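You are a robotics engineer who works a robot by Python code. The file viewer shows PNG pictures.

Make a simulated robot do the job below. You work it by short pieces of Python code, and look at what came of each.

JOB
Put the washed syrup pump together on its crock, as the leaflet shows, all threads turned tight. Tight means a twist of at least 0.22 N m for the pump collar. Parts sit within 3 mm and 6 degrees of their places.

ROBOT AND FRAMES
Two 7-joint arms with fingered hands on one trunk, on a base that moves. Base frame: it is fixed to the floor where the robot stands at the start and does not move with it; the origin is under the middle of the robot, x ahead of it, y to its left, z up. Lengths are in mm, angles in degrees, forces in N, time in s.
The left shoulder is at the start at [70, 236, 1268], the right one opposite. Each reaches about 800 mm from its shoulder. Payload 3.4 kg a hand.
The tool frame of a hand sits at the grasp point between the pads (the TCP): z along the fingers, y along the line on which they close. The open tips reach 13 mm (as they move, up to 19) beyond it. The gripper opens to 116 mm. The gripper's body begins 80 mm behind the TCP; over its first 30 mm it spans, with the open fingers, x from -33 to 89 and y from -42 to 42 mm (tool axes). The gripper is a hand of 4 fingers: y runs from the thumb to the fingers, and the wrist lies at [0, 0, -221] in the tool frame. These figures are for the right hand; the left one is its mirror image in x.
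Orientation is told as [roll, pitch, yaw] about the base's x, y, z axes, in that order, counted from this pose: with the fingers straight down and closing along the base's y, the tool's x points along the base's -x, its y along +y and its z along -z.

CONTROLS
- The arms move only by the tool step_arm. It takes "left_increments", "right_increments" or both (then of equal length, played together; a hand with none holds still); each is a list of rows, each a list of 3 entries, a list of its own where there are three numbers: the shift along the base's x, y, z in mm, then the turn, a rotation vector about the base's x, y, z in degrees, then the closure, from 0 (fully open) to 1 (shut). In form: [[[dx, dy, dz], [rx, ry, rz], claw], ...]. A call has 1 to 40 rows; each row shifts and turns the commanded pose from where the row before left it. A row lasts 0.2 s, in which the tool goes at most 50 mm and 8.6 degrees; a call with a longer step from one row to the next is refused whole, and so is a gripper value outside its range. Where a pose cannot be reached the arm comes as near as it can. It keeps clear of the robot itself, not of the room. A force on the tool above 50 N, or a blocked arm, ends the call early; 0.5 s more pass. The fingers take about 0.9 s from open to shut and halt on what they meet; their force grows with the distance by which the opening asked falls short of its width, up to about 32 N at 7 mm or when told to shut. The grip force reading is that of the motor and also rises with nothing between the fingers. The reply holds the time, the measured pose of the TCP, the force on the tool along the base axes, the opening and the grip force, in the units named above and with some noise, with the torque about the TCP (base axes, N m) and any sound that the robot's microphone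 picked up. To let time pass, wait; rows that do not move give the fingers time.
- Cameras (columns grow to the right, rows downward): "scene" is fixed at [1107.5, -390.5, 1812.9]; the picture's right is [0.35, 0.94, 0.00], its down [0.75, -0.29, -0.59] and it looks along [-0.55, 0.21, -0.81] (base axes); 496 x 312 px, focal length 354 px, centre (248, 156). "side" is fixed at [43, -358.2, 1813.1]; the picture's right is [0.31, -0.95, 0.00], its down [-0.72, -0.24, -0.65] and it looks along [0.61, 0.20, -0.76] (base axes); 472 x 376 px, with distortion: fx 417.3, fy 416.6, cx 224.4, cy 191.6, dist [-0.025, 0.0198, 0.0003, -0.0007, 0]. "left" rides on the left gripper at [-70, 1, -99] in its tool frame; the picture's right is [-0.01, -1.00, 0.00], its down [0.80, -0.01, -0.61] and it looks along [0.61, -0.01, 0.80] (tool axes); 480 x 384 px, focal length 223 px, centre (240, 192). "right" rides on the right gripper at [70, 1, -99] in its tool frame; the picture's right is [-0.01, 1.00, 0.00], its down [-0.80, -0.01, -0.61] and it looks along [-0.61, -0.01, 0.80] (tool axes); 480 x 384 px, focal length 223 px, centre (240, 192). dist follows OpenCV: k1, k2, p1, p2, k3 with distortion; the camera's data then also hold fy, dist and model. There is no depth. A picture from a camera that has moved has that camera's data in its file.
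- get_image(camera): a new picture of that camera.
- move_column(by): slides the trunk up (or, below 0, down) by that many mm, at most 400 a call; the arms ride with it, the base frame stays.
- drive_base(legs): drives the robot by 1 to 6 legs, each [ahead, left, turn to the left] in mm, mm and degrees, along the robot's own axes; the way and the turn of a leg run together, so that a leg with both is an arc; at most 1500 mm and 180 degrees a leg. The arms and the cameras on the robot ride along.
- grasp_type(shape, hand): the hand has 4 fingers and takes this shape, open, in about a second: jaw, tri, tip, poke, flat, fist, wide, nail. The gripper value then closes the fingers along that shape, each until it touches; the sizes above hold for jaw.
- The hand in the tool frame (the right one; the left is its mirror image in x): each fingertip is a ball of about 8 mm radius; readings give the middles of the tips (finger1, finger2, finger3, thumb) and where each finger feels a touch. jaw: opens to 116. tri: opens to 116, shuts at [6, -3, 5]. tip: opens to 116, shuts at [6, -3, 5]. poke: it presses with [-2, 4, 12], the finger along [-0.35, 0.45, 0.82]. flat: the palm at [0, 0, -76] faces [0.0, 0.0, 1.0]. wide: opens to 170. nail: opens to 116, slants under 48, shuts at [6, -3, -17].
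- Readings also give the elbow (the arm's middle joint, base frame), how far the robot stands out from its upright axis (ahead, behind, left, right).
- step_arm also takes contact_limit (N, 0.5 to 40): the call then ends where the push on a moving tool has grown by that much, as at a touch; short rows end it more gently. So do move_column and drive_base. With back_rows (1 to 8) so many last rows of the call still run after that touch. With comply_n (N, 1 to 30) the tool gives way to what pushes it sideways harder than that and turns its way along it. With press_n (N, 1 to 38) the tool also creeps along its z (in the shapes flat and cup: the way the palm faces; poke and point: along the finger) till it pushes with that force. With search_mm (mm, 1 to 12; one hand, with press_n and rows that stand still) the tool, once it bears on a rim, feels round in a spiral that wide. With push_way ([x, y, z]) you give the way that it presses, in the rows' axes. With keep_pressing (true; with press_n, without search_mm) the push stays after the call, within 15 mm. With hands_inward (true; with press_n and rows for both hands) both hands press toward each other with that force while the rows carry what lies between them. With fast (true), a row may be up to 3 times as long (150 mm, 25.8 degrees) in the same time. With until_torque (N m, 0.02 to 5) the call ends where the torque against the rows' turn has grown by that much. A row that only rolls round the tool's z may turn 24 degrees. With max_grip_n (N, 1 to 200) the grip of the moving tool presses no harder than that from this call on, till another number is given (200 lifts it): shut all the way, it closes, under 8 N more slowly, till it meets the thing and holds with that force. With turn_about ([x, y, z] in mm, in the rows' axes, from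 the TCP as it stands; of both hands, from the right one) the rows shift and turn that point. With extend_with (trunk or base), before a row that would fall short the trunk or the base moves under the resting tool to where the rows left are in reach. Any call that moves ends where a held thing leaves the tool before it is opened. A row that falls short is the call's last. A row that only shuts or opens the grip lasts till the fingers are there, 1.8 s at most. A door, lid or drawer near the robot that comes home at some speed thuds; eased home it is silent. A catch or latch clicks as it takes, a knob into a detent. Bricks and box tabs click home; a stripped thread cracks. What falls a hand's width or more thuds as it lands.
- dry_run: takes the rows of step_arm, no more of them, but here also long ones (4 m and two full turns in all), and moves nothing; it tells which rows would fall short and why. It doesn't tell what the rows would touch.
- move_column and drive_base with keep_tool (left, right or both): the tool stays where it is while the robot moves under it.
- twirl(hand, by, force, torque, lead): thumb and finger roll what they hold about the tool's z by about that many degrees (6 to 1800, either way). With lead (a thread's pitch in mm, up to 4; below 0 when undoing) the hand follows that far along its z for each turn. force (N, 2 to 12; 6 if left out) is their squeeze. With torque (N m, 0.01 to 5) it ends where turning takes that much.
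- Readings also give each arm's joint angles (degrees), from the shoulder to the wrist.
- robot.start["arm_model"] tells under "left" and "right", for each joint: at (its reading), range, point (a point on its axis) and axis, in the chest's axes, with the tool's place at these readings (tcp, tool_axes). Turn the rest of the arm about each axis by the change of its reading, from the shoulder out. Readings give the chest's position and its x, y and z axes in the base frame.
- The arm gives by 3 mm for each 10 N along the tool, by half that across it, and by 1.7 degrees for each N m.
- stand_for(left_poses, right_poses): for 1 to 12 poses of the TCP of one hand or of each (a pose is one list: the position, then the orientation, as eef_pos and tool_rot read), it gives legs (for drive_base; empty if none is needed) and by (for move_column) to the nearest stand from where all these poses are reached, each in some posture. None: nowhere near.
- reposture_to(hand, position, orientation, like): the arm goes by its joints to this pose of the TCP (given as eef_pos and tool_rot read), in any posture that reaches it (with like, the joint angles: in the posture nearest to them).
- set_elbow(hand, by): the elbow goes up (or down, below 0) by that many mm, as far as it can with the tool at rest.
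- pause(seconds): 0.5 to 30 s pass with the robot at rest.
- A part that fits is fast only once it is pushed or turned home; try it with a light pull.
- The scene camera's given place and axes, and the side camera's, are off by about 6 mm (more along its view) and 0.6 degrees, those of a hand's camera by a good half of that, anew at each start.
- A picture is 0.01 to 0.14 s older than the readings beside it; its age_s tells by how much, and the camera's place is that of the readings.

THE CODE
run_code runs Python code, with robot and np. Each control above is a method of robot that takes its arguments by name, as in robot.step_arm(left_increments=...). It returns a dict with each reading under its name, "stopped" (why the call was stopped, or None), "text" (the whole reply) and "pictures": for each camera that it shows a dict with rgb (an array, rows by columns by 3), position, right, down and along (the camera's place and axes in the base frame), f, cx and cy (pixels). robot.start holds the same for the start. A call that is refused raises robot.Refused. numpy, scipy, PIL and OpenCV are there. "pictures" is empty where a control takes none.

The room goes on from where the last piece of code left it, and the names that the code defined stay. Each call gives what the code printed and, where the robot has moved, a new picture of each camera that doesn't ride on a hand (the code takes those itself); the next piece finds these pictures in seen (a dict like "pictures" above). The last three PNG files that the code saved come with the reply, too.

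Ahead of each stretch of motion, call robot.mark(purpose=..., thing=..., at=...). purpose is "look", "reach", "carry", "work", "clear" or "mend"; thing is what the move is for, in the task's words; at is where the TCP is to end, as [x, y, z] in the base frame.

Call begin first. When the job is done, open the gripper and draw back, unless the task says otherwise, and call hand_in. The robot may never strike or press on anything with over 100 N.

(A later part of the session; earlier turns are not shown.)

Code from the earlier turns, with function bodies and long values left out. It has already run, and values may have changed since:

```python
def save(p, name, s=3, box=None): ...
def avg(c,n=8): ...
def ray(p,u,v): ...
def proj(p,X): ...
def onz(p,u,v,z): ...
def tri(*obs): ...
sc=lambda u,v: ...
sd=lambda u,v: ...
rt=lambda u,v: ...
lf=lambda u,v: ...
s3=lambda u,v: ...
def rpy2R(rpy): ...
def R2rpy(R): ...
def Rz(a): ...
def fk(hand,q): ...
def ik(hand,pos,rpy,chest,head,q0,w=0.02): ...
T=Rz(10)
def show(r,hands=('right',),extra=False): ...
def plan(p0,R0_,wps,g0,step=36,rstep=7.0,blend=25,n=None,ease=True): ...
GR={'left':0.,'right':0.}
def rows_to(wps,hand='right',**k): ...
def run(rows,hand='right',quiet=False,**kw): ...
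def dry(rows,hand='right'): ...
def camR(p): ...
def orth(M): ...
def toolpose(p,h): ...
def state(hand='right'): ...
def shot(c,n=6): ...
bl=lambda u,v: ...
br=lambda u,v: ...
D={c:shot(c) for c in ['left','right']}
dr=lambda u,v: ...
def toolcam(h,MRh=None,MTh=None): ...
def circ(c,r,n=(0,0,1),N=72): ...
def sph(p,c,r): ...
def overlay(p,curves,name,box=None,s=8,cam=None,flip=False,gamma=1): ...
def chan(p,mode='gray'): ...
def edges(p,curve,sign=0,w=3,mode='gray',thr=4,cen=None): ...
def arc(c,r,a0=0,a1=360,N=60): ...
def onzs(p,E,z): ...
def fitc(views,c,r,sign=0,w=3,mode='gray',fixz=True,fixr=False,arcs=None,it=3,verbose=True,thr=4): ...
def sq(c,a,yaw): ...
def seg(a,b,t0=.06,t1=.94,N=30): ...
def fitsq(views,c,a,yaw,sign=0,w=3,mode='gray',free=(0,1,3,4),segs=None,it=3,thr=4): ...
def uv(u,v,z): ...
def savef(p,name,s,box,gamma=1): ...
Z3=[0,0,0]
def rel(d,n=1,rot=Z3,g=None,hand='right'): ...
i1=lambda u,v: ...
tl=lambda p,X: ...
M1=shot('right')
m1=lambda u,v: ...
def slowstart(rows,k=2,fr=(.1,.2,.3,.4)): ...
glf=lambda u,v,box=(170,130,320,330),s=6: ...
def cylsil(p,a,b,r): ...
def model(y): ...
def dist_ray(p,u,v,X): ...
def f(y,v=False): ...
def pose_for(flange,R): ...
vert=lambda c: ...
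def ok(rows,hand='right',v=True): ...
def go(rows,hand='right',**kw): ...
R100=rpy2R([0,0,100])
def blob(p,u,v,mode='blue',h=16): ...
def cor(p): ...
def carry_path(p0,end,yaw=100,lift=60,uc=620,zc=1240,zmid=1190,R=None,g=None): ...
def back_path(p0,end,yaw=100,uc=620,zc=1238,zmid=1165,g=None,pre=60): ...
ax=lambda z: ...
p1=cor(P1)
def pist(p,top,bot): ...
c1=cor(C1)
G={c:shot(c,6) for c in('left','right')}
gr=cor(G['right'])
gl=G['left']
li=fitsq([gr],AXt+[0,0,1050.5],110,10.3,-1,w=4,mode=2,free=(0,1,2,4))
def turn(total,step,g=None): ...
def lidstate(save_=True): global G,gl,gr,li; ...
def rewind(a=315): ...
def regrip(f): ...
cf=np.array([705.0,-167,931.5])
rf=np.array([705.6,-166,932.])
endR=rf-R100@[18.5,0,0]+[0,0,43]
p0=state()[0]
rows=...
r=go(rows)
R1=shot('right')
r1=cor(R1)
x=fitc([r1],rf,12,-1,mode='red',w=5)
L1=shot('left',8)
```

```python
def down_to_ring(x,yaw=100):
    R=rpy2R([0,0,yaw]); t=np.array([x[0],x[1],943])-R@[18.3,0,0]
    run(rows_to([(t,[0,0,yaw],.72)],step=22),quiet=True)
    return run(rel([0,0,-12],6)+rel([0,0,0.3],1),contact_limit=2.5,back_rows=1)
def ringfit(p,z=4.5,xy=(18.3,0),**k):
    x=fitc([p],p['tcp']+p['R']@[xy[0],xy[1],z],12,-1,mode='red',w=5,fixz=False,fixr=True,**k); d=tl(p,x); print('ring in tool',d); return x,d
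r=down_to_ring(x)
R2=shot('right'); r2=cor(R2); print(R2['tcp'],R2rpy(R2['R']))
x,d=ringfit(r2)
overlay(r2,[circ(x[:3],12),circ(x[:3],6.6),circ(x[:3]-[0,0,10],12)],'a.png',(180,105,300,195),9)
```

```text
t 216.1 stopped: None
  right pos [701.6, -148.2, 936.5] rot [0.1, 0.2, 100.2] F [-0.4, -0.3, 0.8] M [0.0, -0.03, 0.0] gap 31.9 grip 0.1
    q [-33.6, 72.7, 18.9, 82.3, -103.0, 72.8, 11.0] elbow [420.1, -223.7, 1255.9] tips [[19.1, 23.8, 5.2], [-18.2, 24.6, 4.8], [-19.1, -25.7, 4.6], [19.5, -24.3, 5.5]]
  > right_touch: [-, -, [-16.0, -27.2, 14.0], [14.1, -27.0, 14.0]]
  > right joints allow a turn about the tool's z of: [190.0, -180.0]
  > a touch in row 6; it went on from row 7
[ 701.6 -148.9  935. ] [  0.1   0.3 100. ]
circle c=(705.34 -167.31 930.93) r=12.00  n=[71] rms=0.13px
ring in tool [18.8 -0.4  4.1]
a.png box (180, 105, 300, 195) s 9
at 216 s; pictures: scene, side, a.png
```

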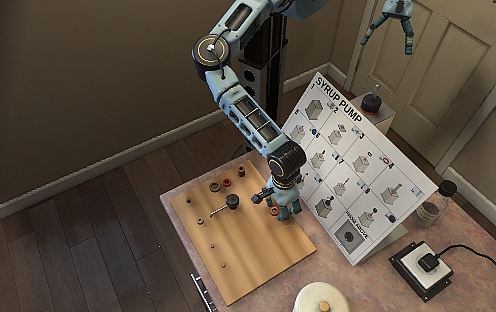

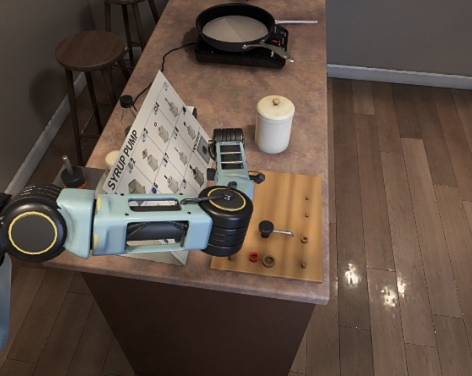

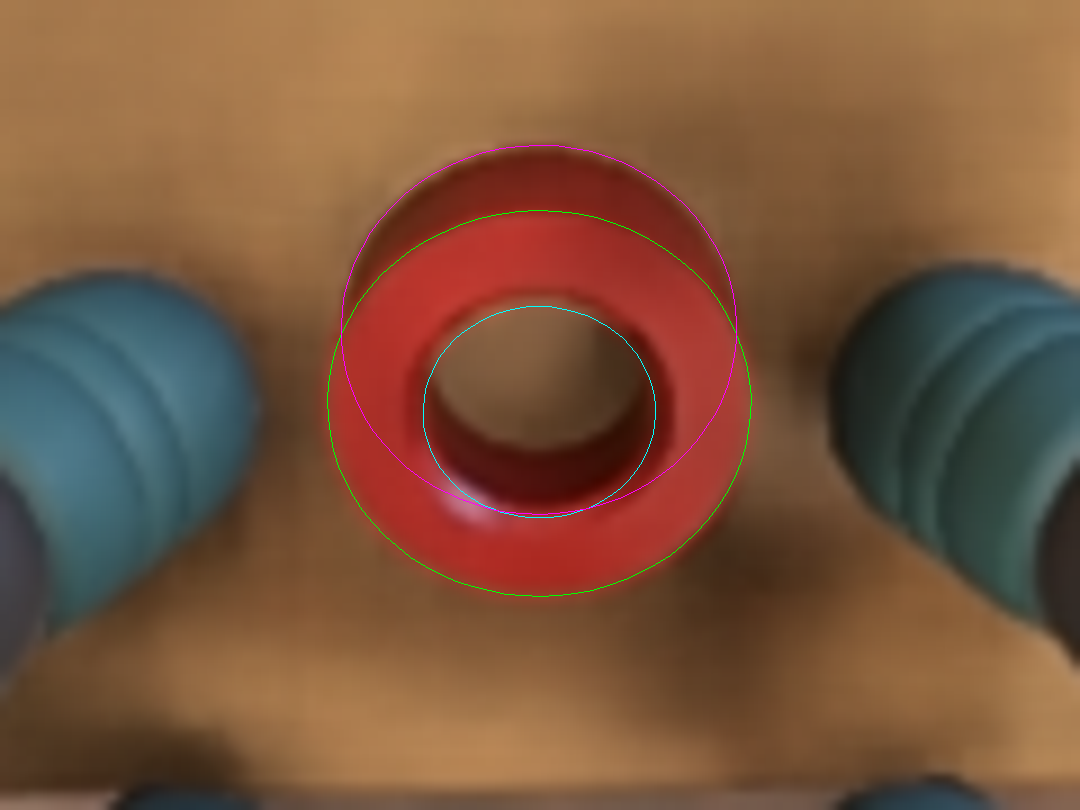

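```python
r=run(rel(Z3,1,g=.87)+rel(Z3,2,g=.87),max_grip_n=3.5)
robot.mark(purpose='carry',thing='red ring',at=[553,212,1100])
r=run(rel([0,0,6],1)+rel([0,0,16],2))
R3=shot('right'); r3=cor(R3); print(R3['tcp'],R2rpy(R3['R']))
x,d=ringfit(r3,arcs=[[(40,160),(-140,-20)]])
overlay(r3,[circ(x[:3],12),circ(x[:3],6.6),circ(x[:3]-[0,0,10],12)],'a.png',(180,105,300,195),9)
```

```text
t 217.4 stopped: None
  right pos [701.6, -148.5, 936.6] rot [0.2, 0.2, 100.2] F [-1.0, -0.2, 0.0] M [0.01, 0.01, -0.01] gap 18.5 grip 3.4
    q [-33.7, 72.6, 19.0, 82.3, -103.0, 72.9, 11.0] elbow [420.1, -223.7, 1255.9] tips [[19.0, 17.6, 4.2], [-19.0, 11.1, 3.3], [-19.2, -11.7, 4.0], [18.1, -17.4, 4.5]]
  > right_touch: [[19.4, 10.7, 5.6], -, -, [18.7, -11.8, 4.7]]
  > right joints allow a turn about the tool's z of: [190.0, -180.0]
t 218.5 stopped: None
  right pos [700.6, -149.1, 958.9] rot [0.1, 0.2, 100.2] F [-0.5, -0.9, -0.6] M [0.03, -0.01, -0.01] gap 17.6 grip 3.6
    q [-37.0, 71.8, 26.3, 84.6, -103.9, 77.0, 11.0] elbow [416.6, -226.5, 1256.8] tips [[19.2, 18.3, 5.5], [-19.0, 11.1, 3.3], [-19.2, -11.7, 4.0], [18.1, -17.4, 4.5]]
  > right_touch: [[19.4, 12.1, 5.2], -, -, [17.9, -11.1, 5.4]]
  > right joints allow a turn about the tool's z of: [190.0, -180.0]
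[ 703.  -149.1  959.3] [  0.1   0.1 100.1]
circle c=(706.51 -167.50 954.78) r=12.00  n=[40] rms=0.16px
ring in tool [18.8 -0.2  4.5]
a.png box (180, 105, 300, 195) s 9
at 218 s; pictures: scene, side, a.png
```

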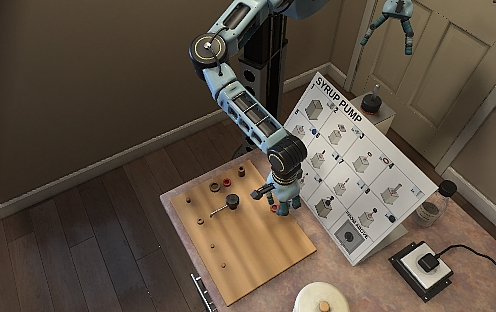

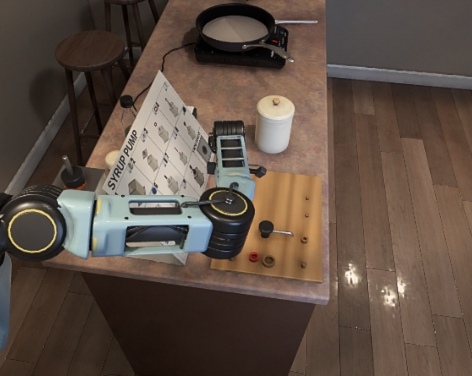

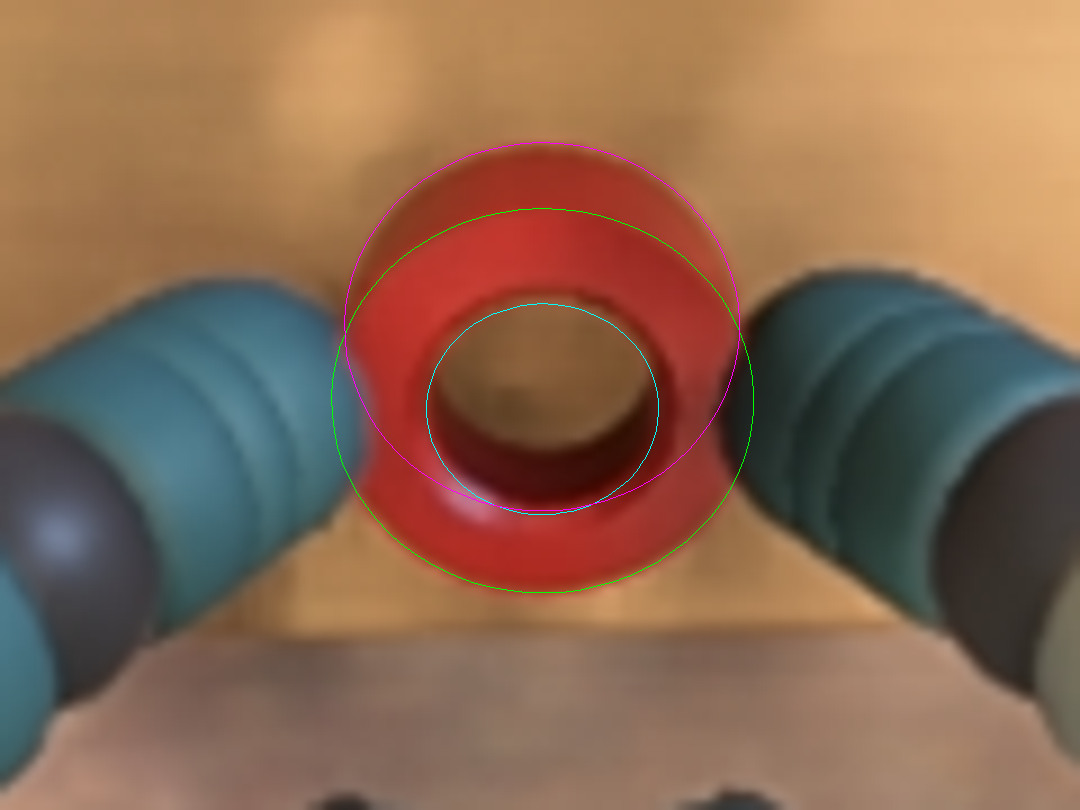

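```python
AXt=np.array([556.4,193.8,0])
def carry_to(p0,end,ucs=(650,685,720),zc=1238,lift=50,step=30):
    a=T.T@p0
    for uc in ucs:
        w=[(p0+[0,0,lift],),(uv((a[0]+uc)/2,min(-215,a[1]+60),1130),),(uv(uc,-100,zc),[0,0,100]),(uv((uc+583)/2,30,zc),),(end+[0,0,40],),(end,)]
        rows=rows_to(w,step=step,blend=35)
        if ok(rows): return rows
    raise RuntimeError('no path')
def rodview(name='a.png',held=[]):
    global G,gr,gl,li
    G={c:shot(c,8) for c in('left','right')}; gr=cor(G['right']); gl=G['left']; print(gr['tcp'],R2rpy(gr['R']))
    li=fitsq([gr],AXt+[0,0,1050],110,10.0,-1,w=4,mode=2,free=(0,1,2,4)); print('rod top in tool',tl(gr,ax(1142)))
endRing=AXt+[0,0,1168]-R100@[18.8,-.2,0]
r=go(carry_to(R3['tcp'],endRing))
rodview()
x,d=ringfit(gr,arcs=[[(40,160),(-140,-20)]])
overlay(gr,[circ(x[:3],12),circ(x[:3]-[0,0,10],12),circ(ax(1140.5),5.8),circ(ax(1085.5),5.8),circ(ax(1085.5),24)],'a.png',(195,65,285,185),10,gamma=.7)
savef(gl,'b.png',10,(205,190,285,290),gamma=.8)
```

```text
t 223.4 stopped: None
  right pos [551.0, 215.6, 1167.0] rot [-0.1, 0.2, 99.6] F [0.0, 0.6, -0.1] M [-0.04, 0.02, 0.0] gap 17.8 grip 3.2
    q [-46.7, 126.4, 52.3, 119.5, -69.3, 78.2, 80.4] elbow [517.2, -84.2, 1444.6] tips [[19.2, 18.3, 5.5], [-19.0, 11.1, 3.3], [-19.2, -11.7, 4.0], [18.4, -17.4, 4.6]]
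  > right_touch: [[19.2, 12.4, 4.7], -, -, [17.4, -11.6, 4.6]]
  > right joints allow a turn about the tool's z of: [100.0, -250.0]
[ 550.6  214.3 1166.6] [-0.1  0.2 99.5]
square c=(556.04 194.05 1049.99) a=110.00 yaw=9.52 n=109 rms=0.17
rod top in tool [20.8 -2.  25.1]
circle c=(553.95 194.03 1165.25) r=12.00  n=[28] rms=0.34px
ring in tool [20.6  0.   1.4]
a.png box (195, 65, 285, 185) s 10
at 223 s; pictures: scene, side, a.png, b.png
```

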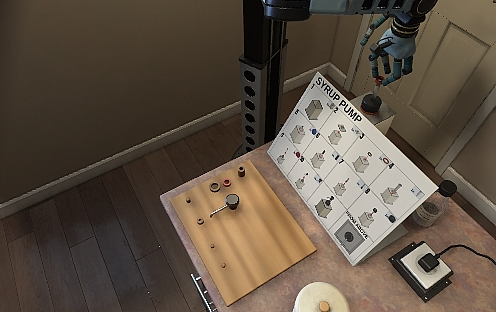

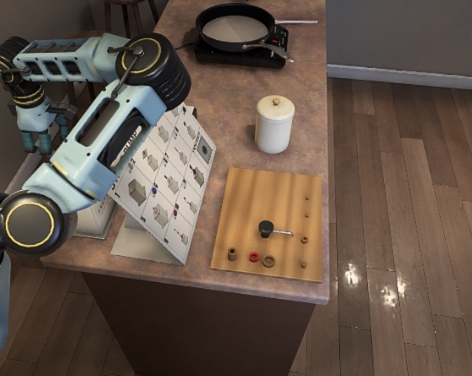

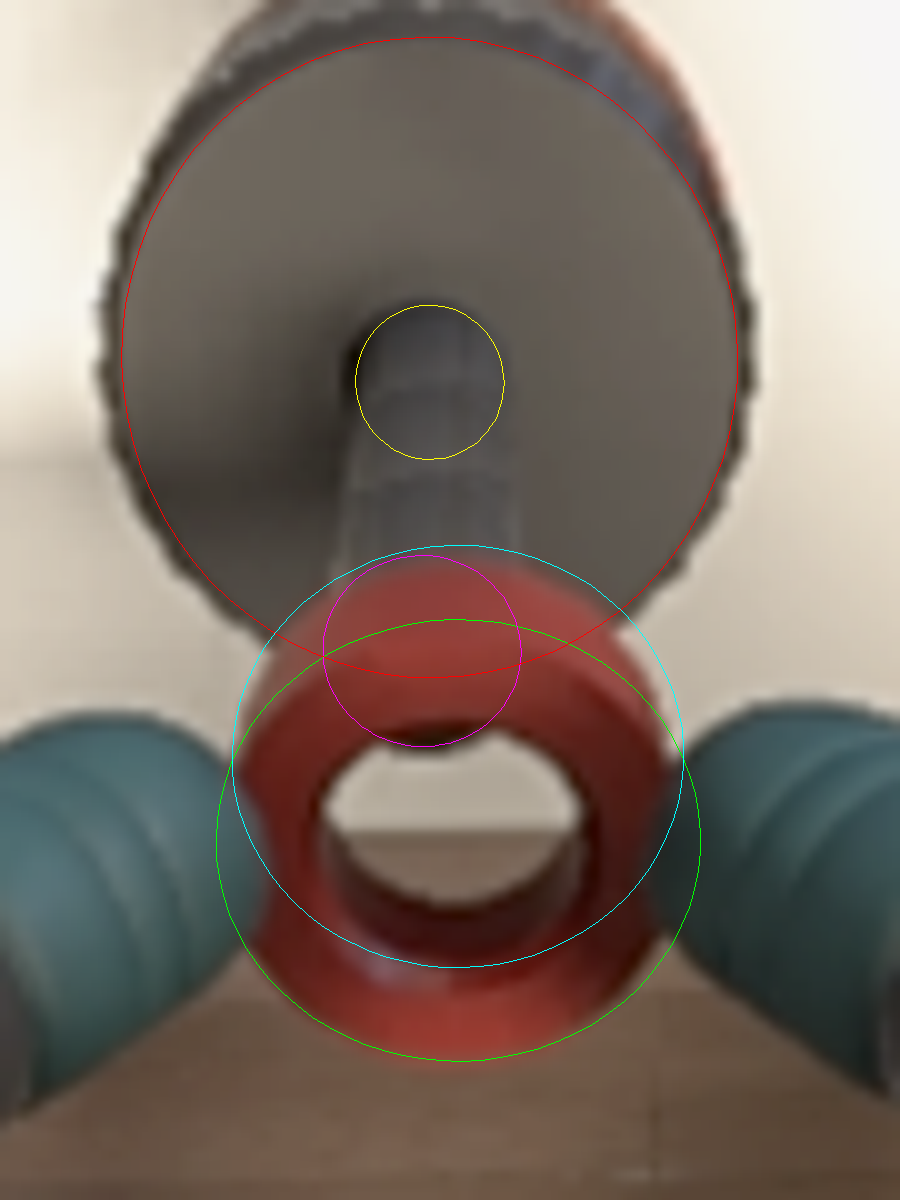

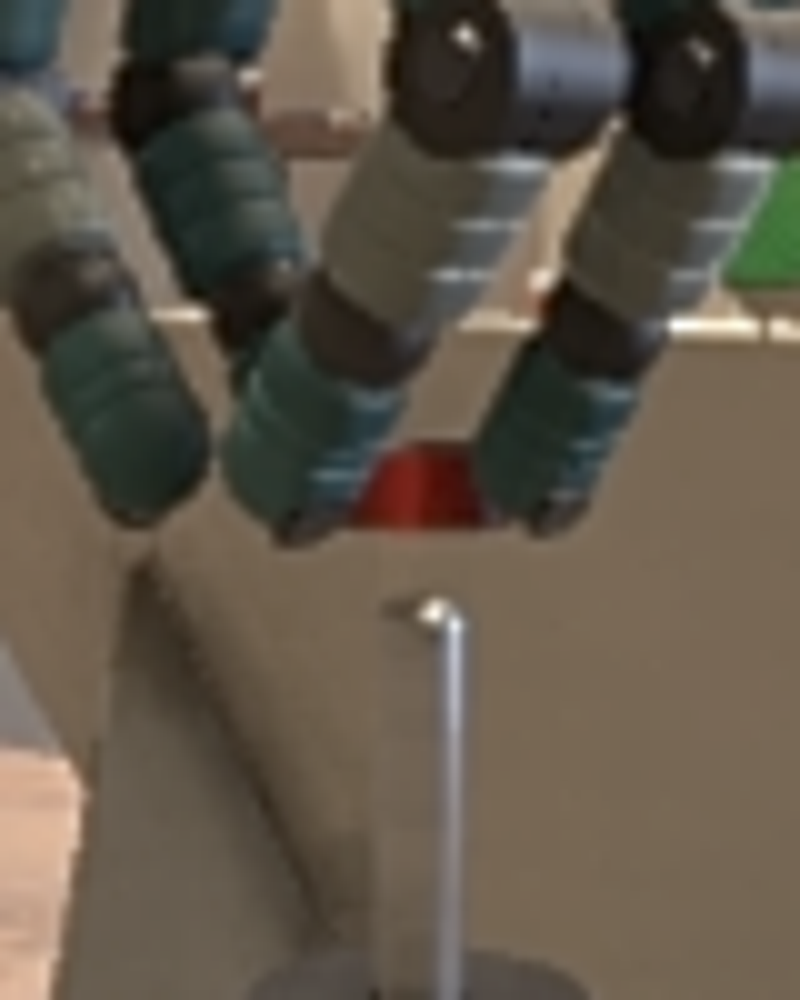

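```python
r=run(rel(gr['R']@[1.5,-1.2,3],1)+rel([0,0,-16],5)+rel([0,0,-50],10),contact_limit=2.5)
rodview()
save(gr,'a.png',8,(175,70,305,220)); savef(gl,'b.png',10,(195,150,290,260),gamma=.8)
```

```text
t 227.4 stopped: stopped in row 16 (right hand): the force on the tool changed by as much as was asked; the commanded pose now lies on the row's line, as far along as the tool got
  right pos [551.6, 212.2, 1101.9] rot [-0.1, 0.2, 99.7] F [-0.8, 0.4, 0.0] M [0.0, 0.01, 0.01] gap 17.8 grip 3.8
    q [-51.3, 128.3, 44.9, 120.9, -76.1, 68.0, 82.2] elbow [530.9, -73.8, 1433.0] tips [[19.2, 18.3, 5.5], [-19.0, 11.1, 3.3], [-19.2, -11.7, 4.0], [18.4, -17.4, 4.6]]
  > right_touch: [[18.8, 11.5, 5.1], -, -, [18.5, -12.0, 5.4]]
  > right joints allow a turn about the tool's z of: [100.0, -250.0]
  > stopped in row 16 (right hand): the force on the tool changed by as much as was asked; the commanded pose now lies on the row's line, as far along as the tool got
[ 552.1  212.1 1101.6] [-0.2  0.1 99.6]
square c=(556.61 194.91 1050.50) a=110.00 yaw=9.46 n=101 rms=0.15
rod top in tool [ 17.7  -1.7 -40.3]
at 227 s; pictures: scene, side, a.png, b.png
```

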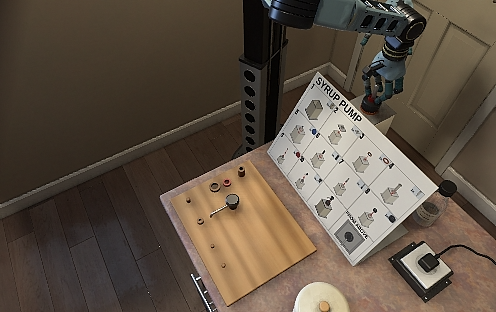

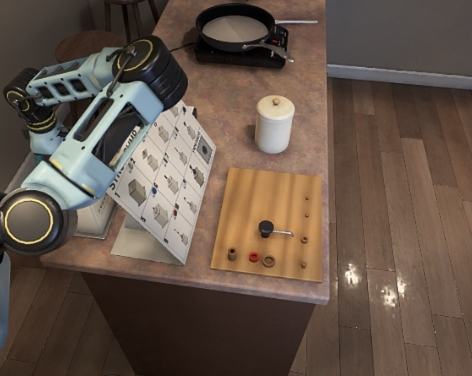

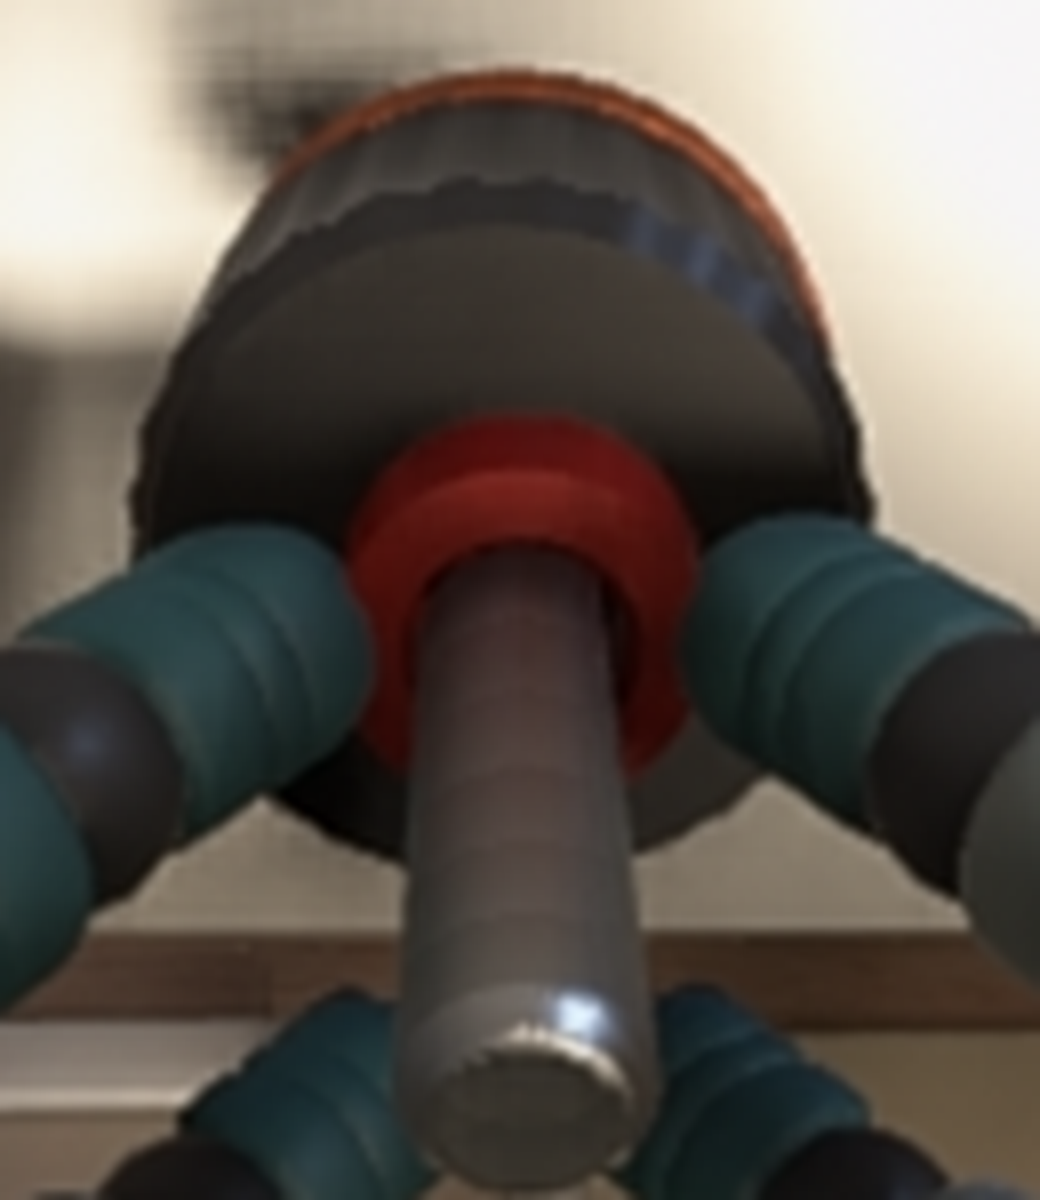

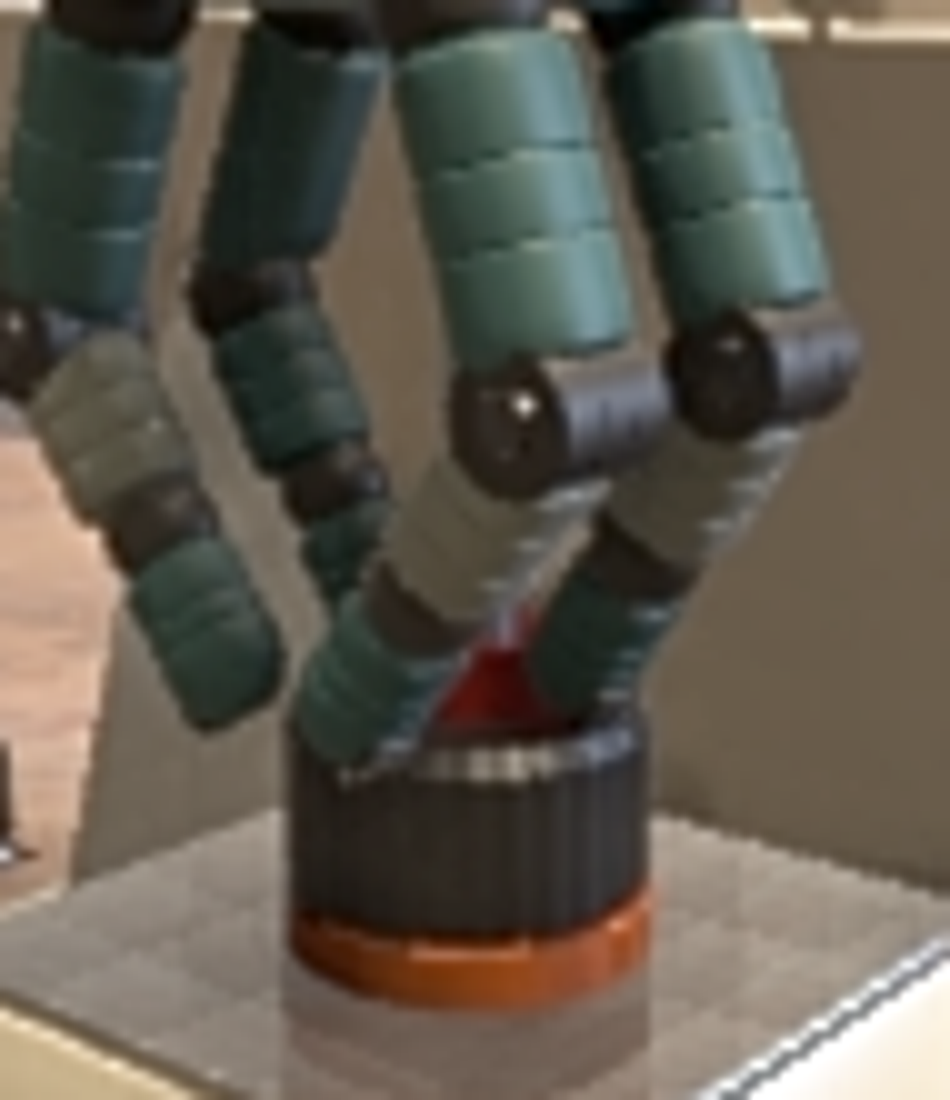

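```python
robot.mark(purpose='clear',thing='red ring',at=[552,212,1190])
r=run(rel([0,0,.5],1,g=.7),quiet=True)
rn=np.array([568.2,-259,932.]); R106=rpy2R([0,0,106]); endR=rn-R106@[18.5,0,0]+[0,0,53]
robot.mark(purpose='reach',thing='red ring',at=[round(endR[0]),round(endR[1]),937])
p0=state()[0]
for uc in (600,630,660,690):
    w=[([p0[0],p0[1],1205],),(uv((583+uc)/2,20,1234),),(uv(uc,-85,1234),),(uv((515+uc)/2,-245,1130),[0,0,106]),(endR+[0,0,50],),(endR,)]
    rows=rows_to(w,step=38,blend=35)
    if ok(rows+rel([0,0,-50],1)): break
print(uc)
r=go(rows)
R1=shot('right'); r1=cor(R1); print(R1['tcp'],R2rpy(R1['R']))
x=fitc([r1],rn,12,-1,mode='red',w=5); print(tl(r1,x))
hc=np.array([553.8,-207.3,922.]); hp=np.array([568.4,-296.8,922.])
print('holders in tool',tl(r1,hc),tl(r1,hp))
overlay(r1,[circ(x[:3],x[3]),circ(hc,10.5),circ(hc+[0,0,30],10.5),circ(hp,15.7)],'a.png')
L1=shot('left',8); savef(L1,'b.png',10,(195,140,290,250))
```

```text
600
t 233.1 stopped: None
  right pos [563.4, -243.2, 983.5] rot [0.2, -0.3, 106.3] F [-0.2, -0.2, 0.2] M [-0.03, -0.02, 0.0] gap 34.2 grip 0.1
    q [-51.2, 35.0, 62.2, 106.4, -120.4, 95.9, -14.1] elbow [258.9, -233.1, 1191.0] tips [[19.3, 25.1, 5.2], [-18.1, 24.4, 5.3], [-18.7, -24.6, 3.9], [17.8, -25.6, 4.3]]
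  > right joints allow a turn about the tool's z of: [200.0, -160.0]
[ 563.3 -243.7  983.1] [  0.1  -0.3 106.2]
circle c=(567.66 -258.89 932.00) r=11.88  n=[71] rms=0.14px
[16.1 -0.  51. ]
holders in tool [-37.3  -1.2  61.3] [52.7  9.8 60.8]
a.png box (209, 14, 295, 225) s 5
at 233 s; pictures: scene, side, a.png, b.png
```

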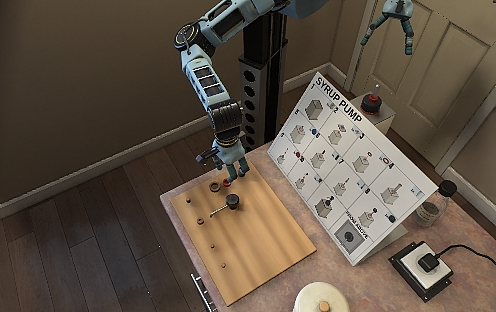

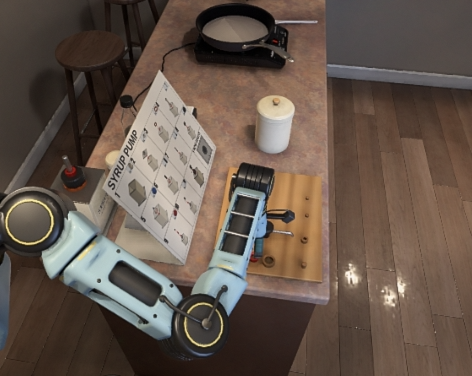

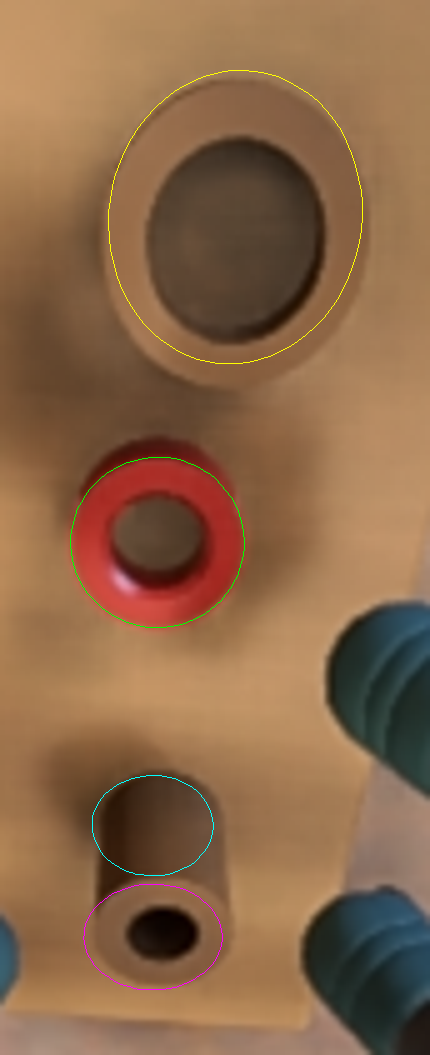

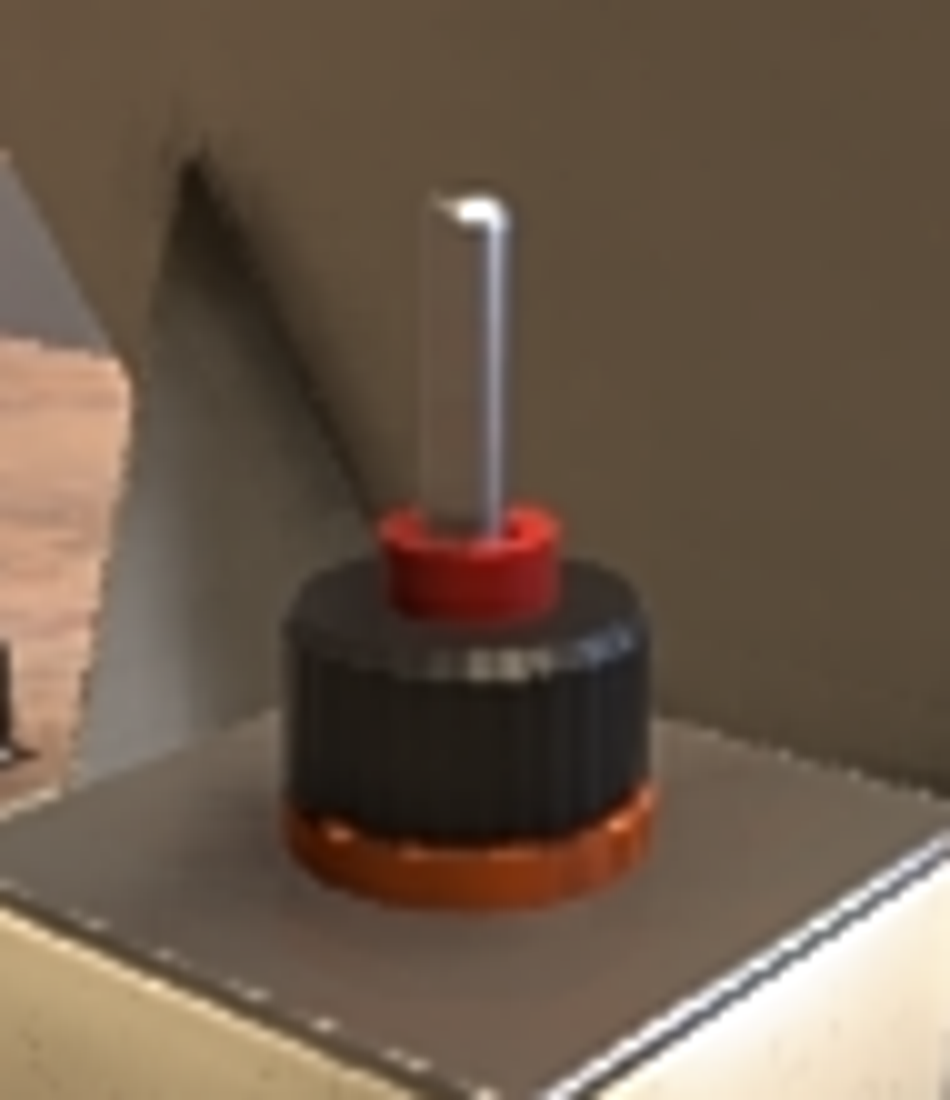

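```python
def down_to_ring(x,yaw=100,xo=18.3):
    R=rpy2R([0,0,yaw]); t=np.array([x[0],x[1],943])-R@[xo,0,0]
    run(rows_to([(t,[0,0,yaw],.72)],step=22),quiet=True)
    return run(rel([0,0,-12],6)+rel([0,0,0.3],1),contact_limit=2.5,back_rows=1)
r=down_to_ring(x,106.5,17.9)
R2=shot('right'); r2=cor(R2); print(R2['tcp'],R2rpy(R2['R']))
x,d=ringfit(r2)
overlay(r2,[circ(x[:3],12),circ(x[:3],6.6),circ(x[:3]-[0,0,10],12)],'a.png',(170,105,310,275),7)
```

```text
t 236.2 stopped: stopped in row 7 (right hand): the force on the tool changed by as much as was asked; the commanded pose now lies on the row's line, as far along as the tool got
  right pos [563.7, -238.7, 936.4] rot [-0.2, 0.1, 106.4] F [0.1, 0.6, -0.2] M [0.0, 0.01, 0.01] gap 32.6 grip 0.1
    q [-49.5, 33.8, 54.9, 102.6, -123.9, 88.5, -14.6] elbow [258.3, -225.9, 1180.2] tips [[18.7, 24.1, 5.6], [-18.9, 23.8, 3.6], [-18.7, -24.6, 3.9], [18.1, -23.2, 5.1]]
  > right joints allow a turn about the tool's z of: [210.0, -160.0]
  > stopped in row 7 (right hand): the force on the tool changed by as much as was asked; the commanded pose now lies on the row's line, as far along as the tool got
[ 563.9 -239.1  935.9] [ -0.2   0.  106.2]
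circle c=(568.32 -257.45 931.65) r=12.00  n=[72] rms=0.27px
ring in tool [18.9  0.9  4.2]
a.png box (170, 105, 310, 275) s 7
at 236 s; pictures: scene, side, a.png
```

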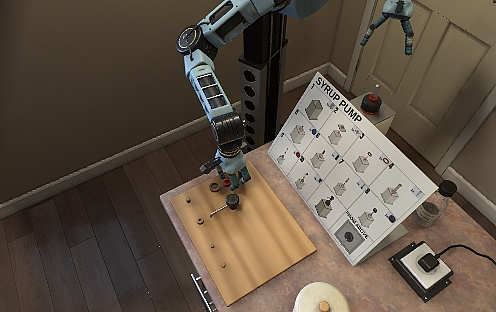

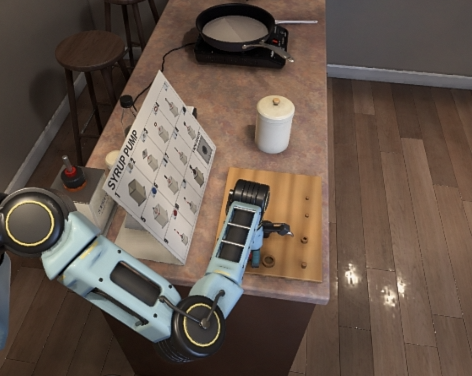

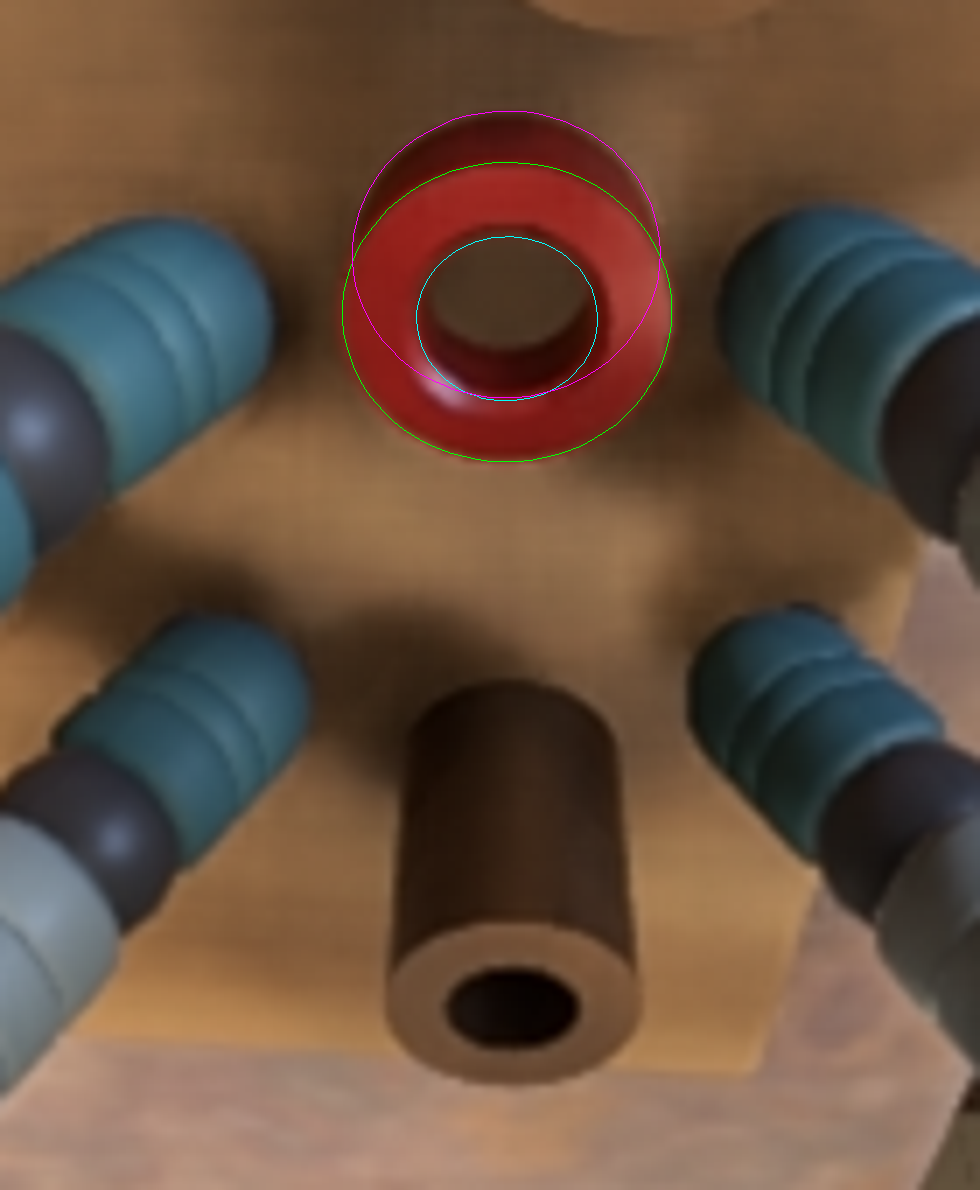

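```python
import inspect
print(GR)
p=shot('right',3)
print(p['tcp'],R2rpy(p['R']))
save(p,'a.png',2)
```

```text
{'left': 0.0, 'right': 0.72}
[ 563.9 -239.1  935.9] [ -0.2   0.  106.2]
at 236 s; pictures: a.png
```

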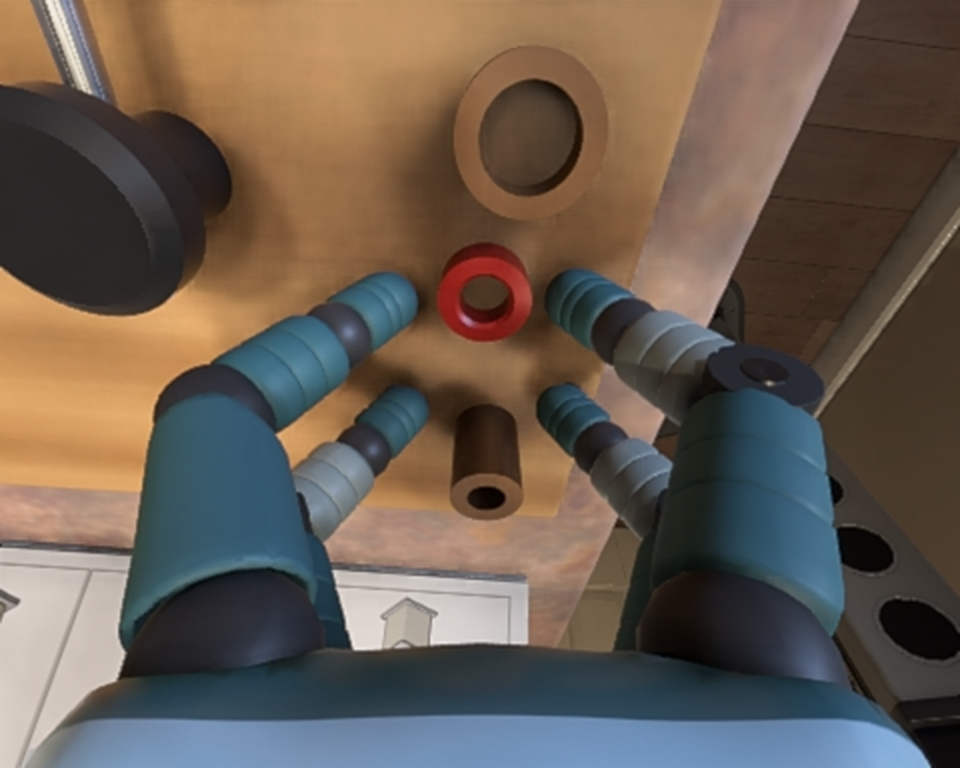

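```python
t,R,_=state()
robot.mark(purpose='reach',thing='second red ring',at=(t+R@[0,.8,0]).tolist())
r=run(rel(R@[0,.8,0],1,g=.87)+rel(Z3,2,g=.87),max_grip_n=2.5)
p=cor(shot('right',4)); ringfit(p,arcs=[[(40,160),(-140,-20)]])
save(p,'a.png',5,(170,100,320,270))
```

```text
t 237.7 stopped: None
  right pos [561.9, -240.7, 936.4] rot [-0.2, 0.1, 106.4] F [0.0, -0.8, 0.7] M [-0.01, 0.0, 0.01] gap 19.4 grip 2.1
    q [-49.8, 33.6, 55.0, 102.8, -124.0, 88.5, -14.7] elbow [254.6, -222.9, 1177.7] tips [[19.1, 19.0, 4.4], [-19.2, 14.0, 4.0], [-19.1, -16.1, 3.5], [17.6, -17.4, 4.7]]
  > right_touch: [[17.3, 14.4, 6.3], -, -, [19.1, -11.1, 5.1]]
  > right joints allow a turn about the tool's z of: [210.0, -160.0]
circle c=(565.38 -257.58 931.66) r=12.00  n=[48] rms=0.17px
ring in tool [18.6  1.   4.2]
at 238 s; pictures: scene, side, a.png
```

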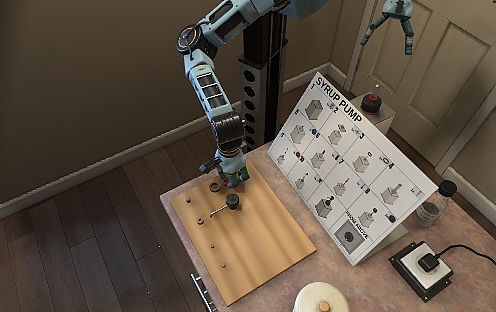

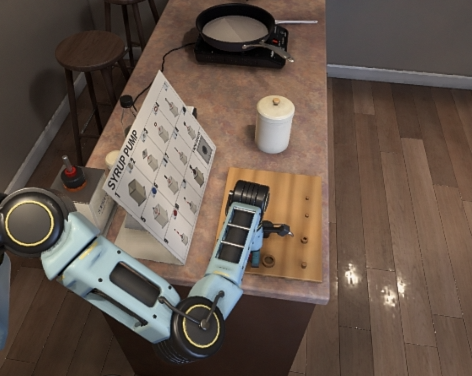

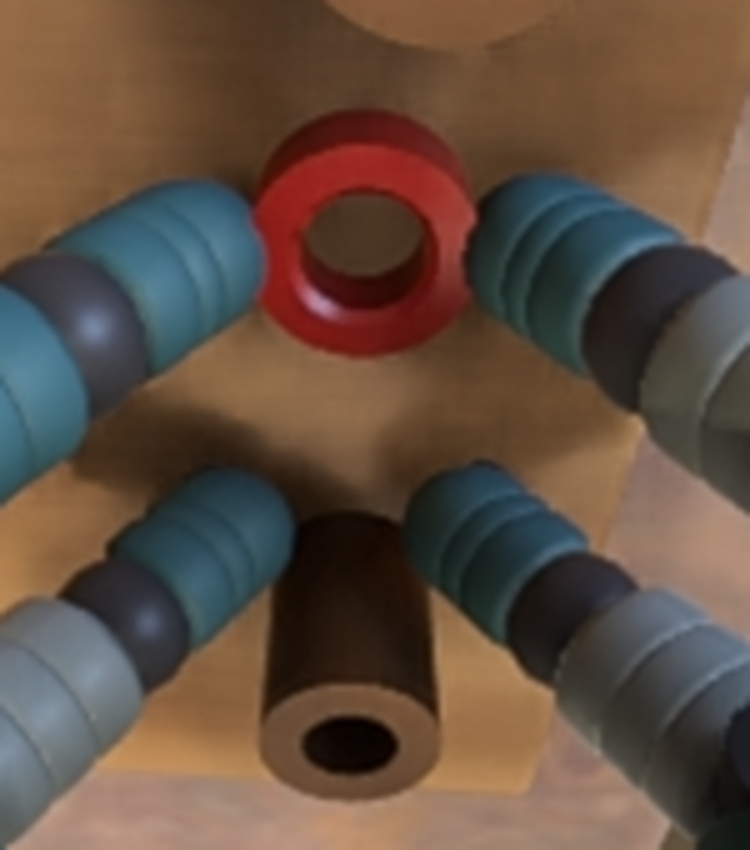

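```python
endRing=AXt+[0,0,1168]-R100@[18.8,.5,0]
robot.mark(purpose='carry',thing='second red ring',at=endRing.tolist())
H0=shot('right',6)
r=run(rel([0,0,6],1)+rel([0,0,36],3),max_grip_n=3.5)
H1=shot('right',6)
p=cor(H1); ringfit(p,arcs=[[(40,160),(-140,-20)]])
save(p,'a.png',5,(170,100,320,270)); save(p,'b.png',2)
```

```text
t 238.9 stopped: None
  right pos [560.7, -238.6, 978.4] rot [-0.1, 0.1, 106.4] F [0.6, 0.3, -0.1] M [-0.01, 0.01, 0.0] gap 17.8 grip 3.2
    q [-52.0, 34.2, 61.1, 107.7, -120.8, 94.3, -13.2] elbow [254.4, -229.0, 1193.3] tips [[19.2, 18.7, 4.6], [-18.8, 12.1, 3.1], [-19.7, -14.3, 3.2], [17.3, -16.8, 5.4]]
  > right_touch: [[17.9, 12.2, 5.4], -, -, [18.8, -10.9, 5.7]]
  > right joints allow a turn about the tool's z of: [200.0, -160.0]
circle c=(565.96 -256.87 973.02) r=12.00  n=[36] rms=0.20px
ring in tool [18.   0.3  5.5]
at 239 s; pictures: scene, side, a.png, b.png
```

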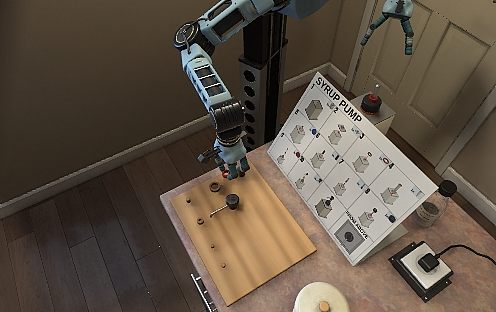

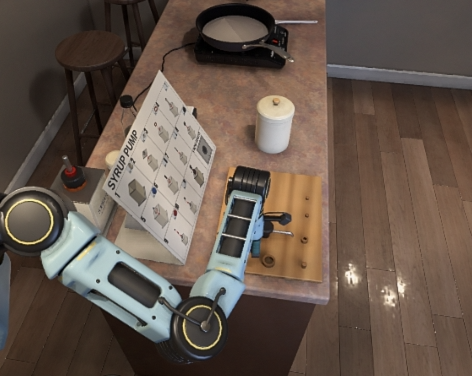

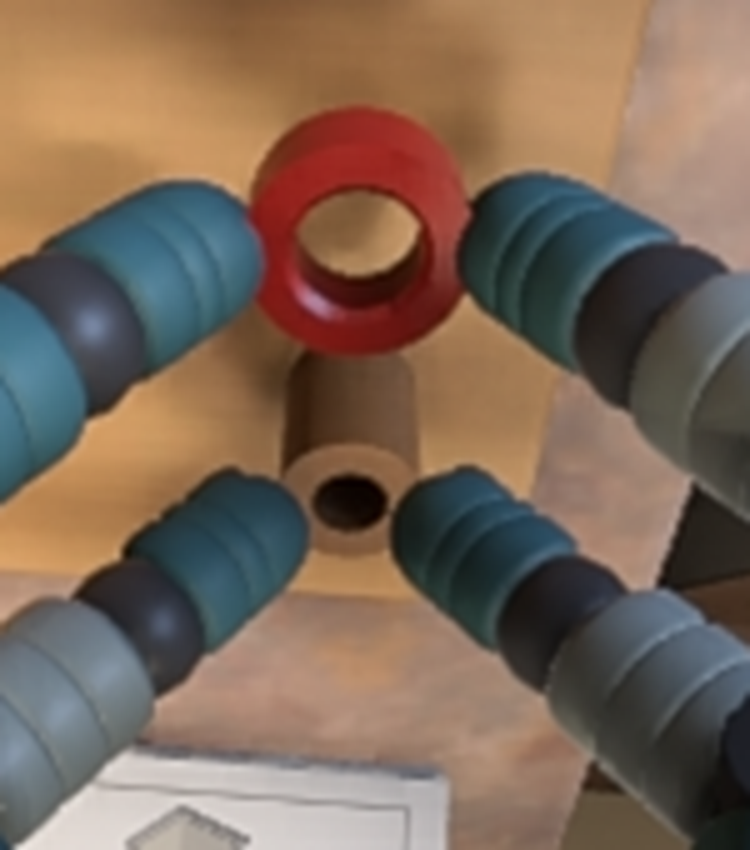

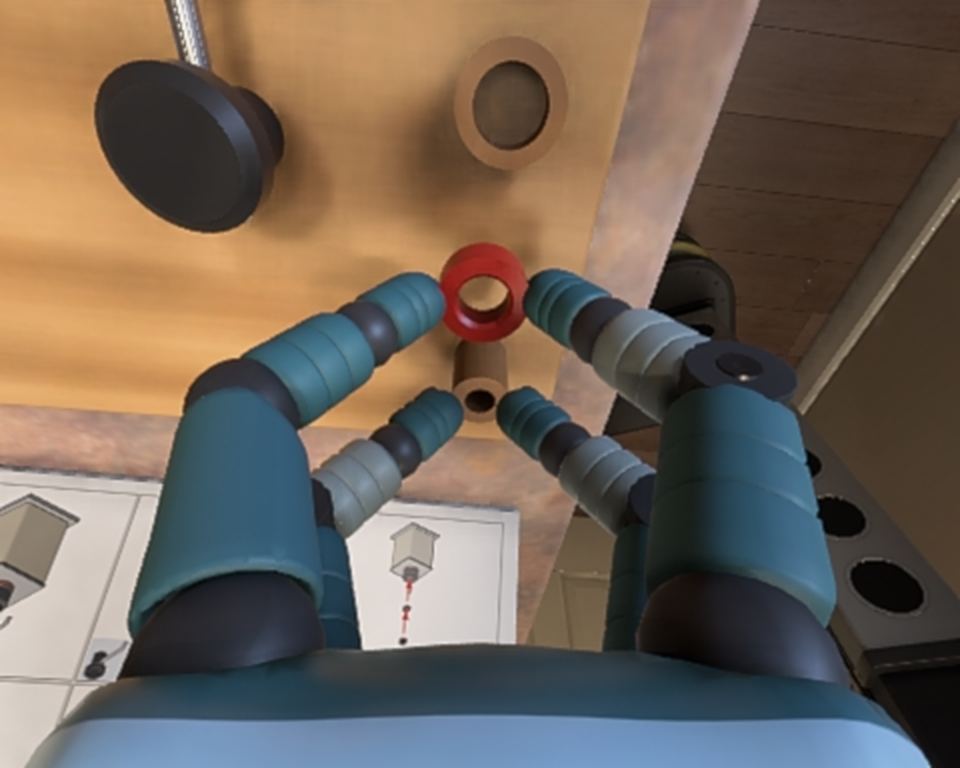

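```python
t,R,_=state()
r=go(carry_to(t,endRing,lift=20))
rodview()
ringfit(gr,arcs=[[(40,160),(-140,-20)]])
save(gr,'a.png',8,(190,100,295,215)); savef(gl,'b.png',10,(195,140,290,290),1)
```

```text
t 244.2 stopped: None
  right pos [554.9, 213.0, 1167.7] rot [-0.2, 0.2, 100.1] F [-0.7, 0.3, -0.1] M [0.01, -0.03, 0.0] gap 17.7 grip 3.4
    q [-48.6, 125.3, 54.2, 119.1, -70.5, 79.4, 79.6] elbow [522.1, -86.7, 1438.5] tips [[19.2, 18.7, 4.6], [-18.8, 12.1, 3.1], [-19.7, -14.3, 3.2], [17.3, -16.8, 5.4]]
  > right_touch: [[17.6, 11.6, 4.7], -, -, [17.2, -10.7, 5.0]]
  > right joints allow a turn about the tool's z of: [100.0, -250.0]
[ 556.3  212.9 1167.5] [ -0.1   0.2 100. ]
square c=(557.67 194.44 1050.18) a=110.00 yaw=9.58 n=111 rms=0.21
rod top in tool [18.3  1.9 25.9]
circle c=(559.21 193.38 1165.26) r=12.00  n=[27] rms=0.32px
ring in tool [19.7  0.5  2.3]
at 244 s; pictures: scene, side, a.png, b.png
```

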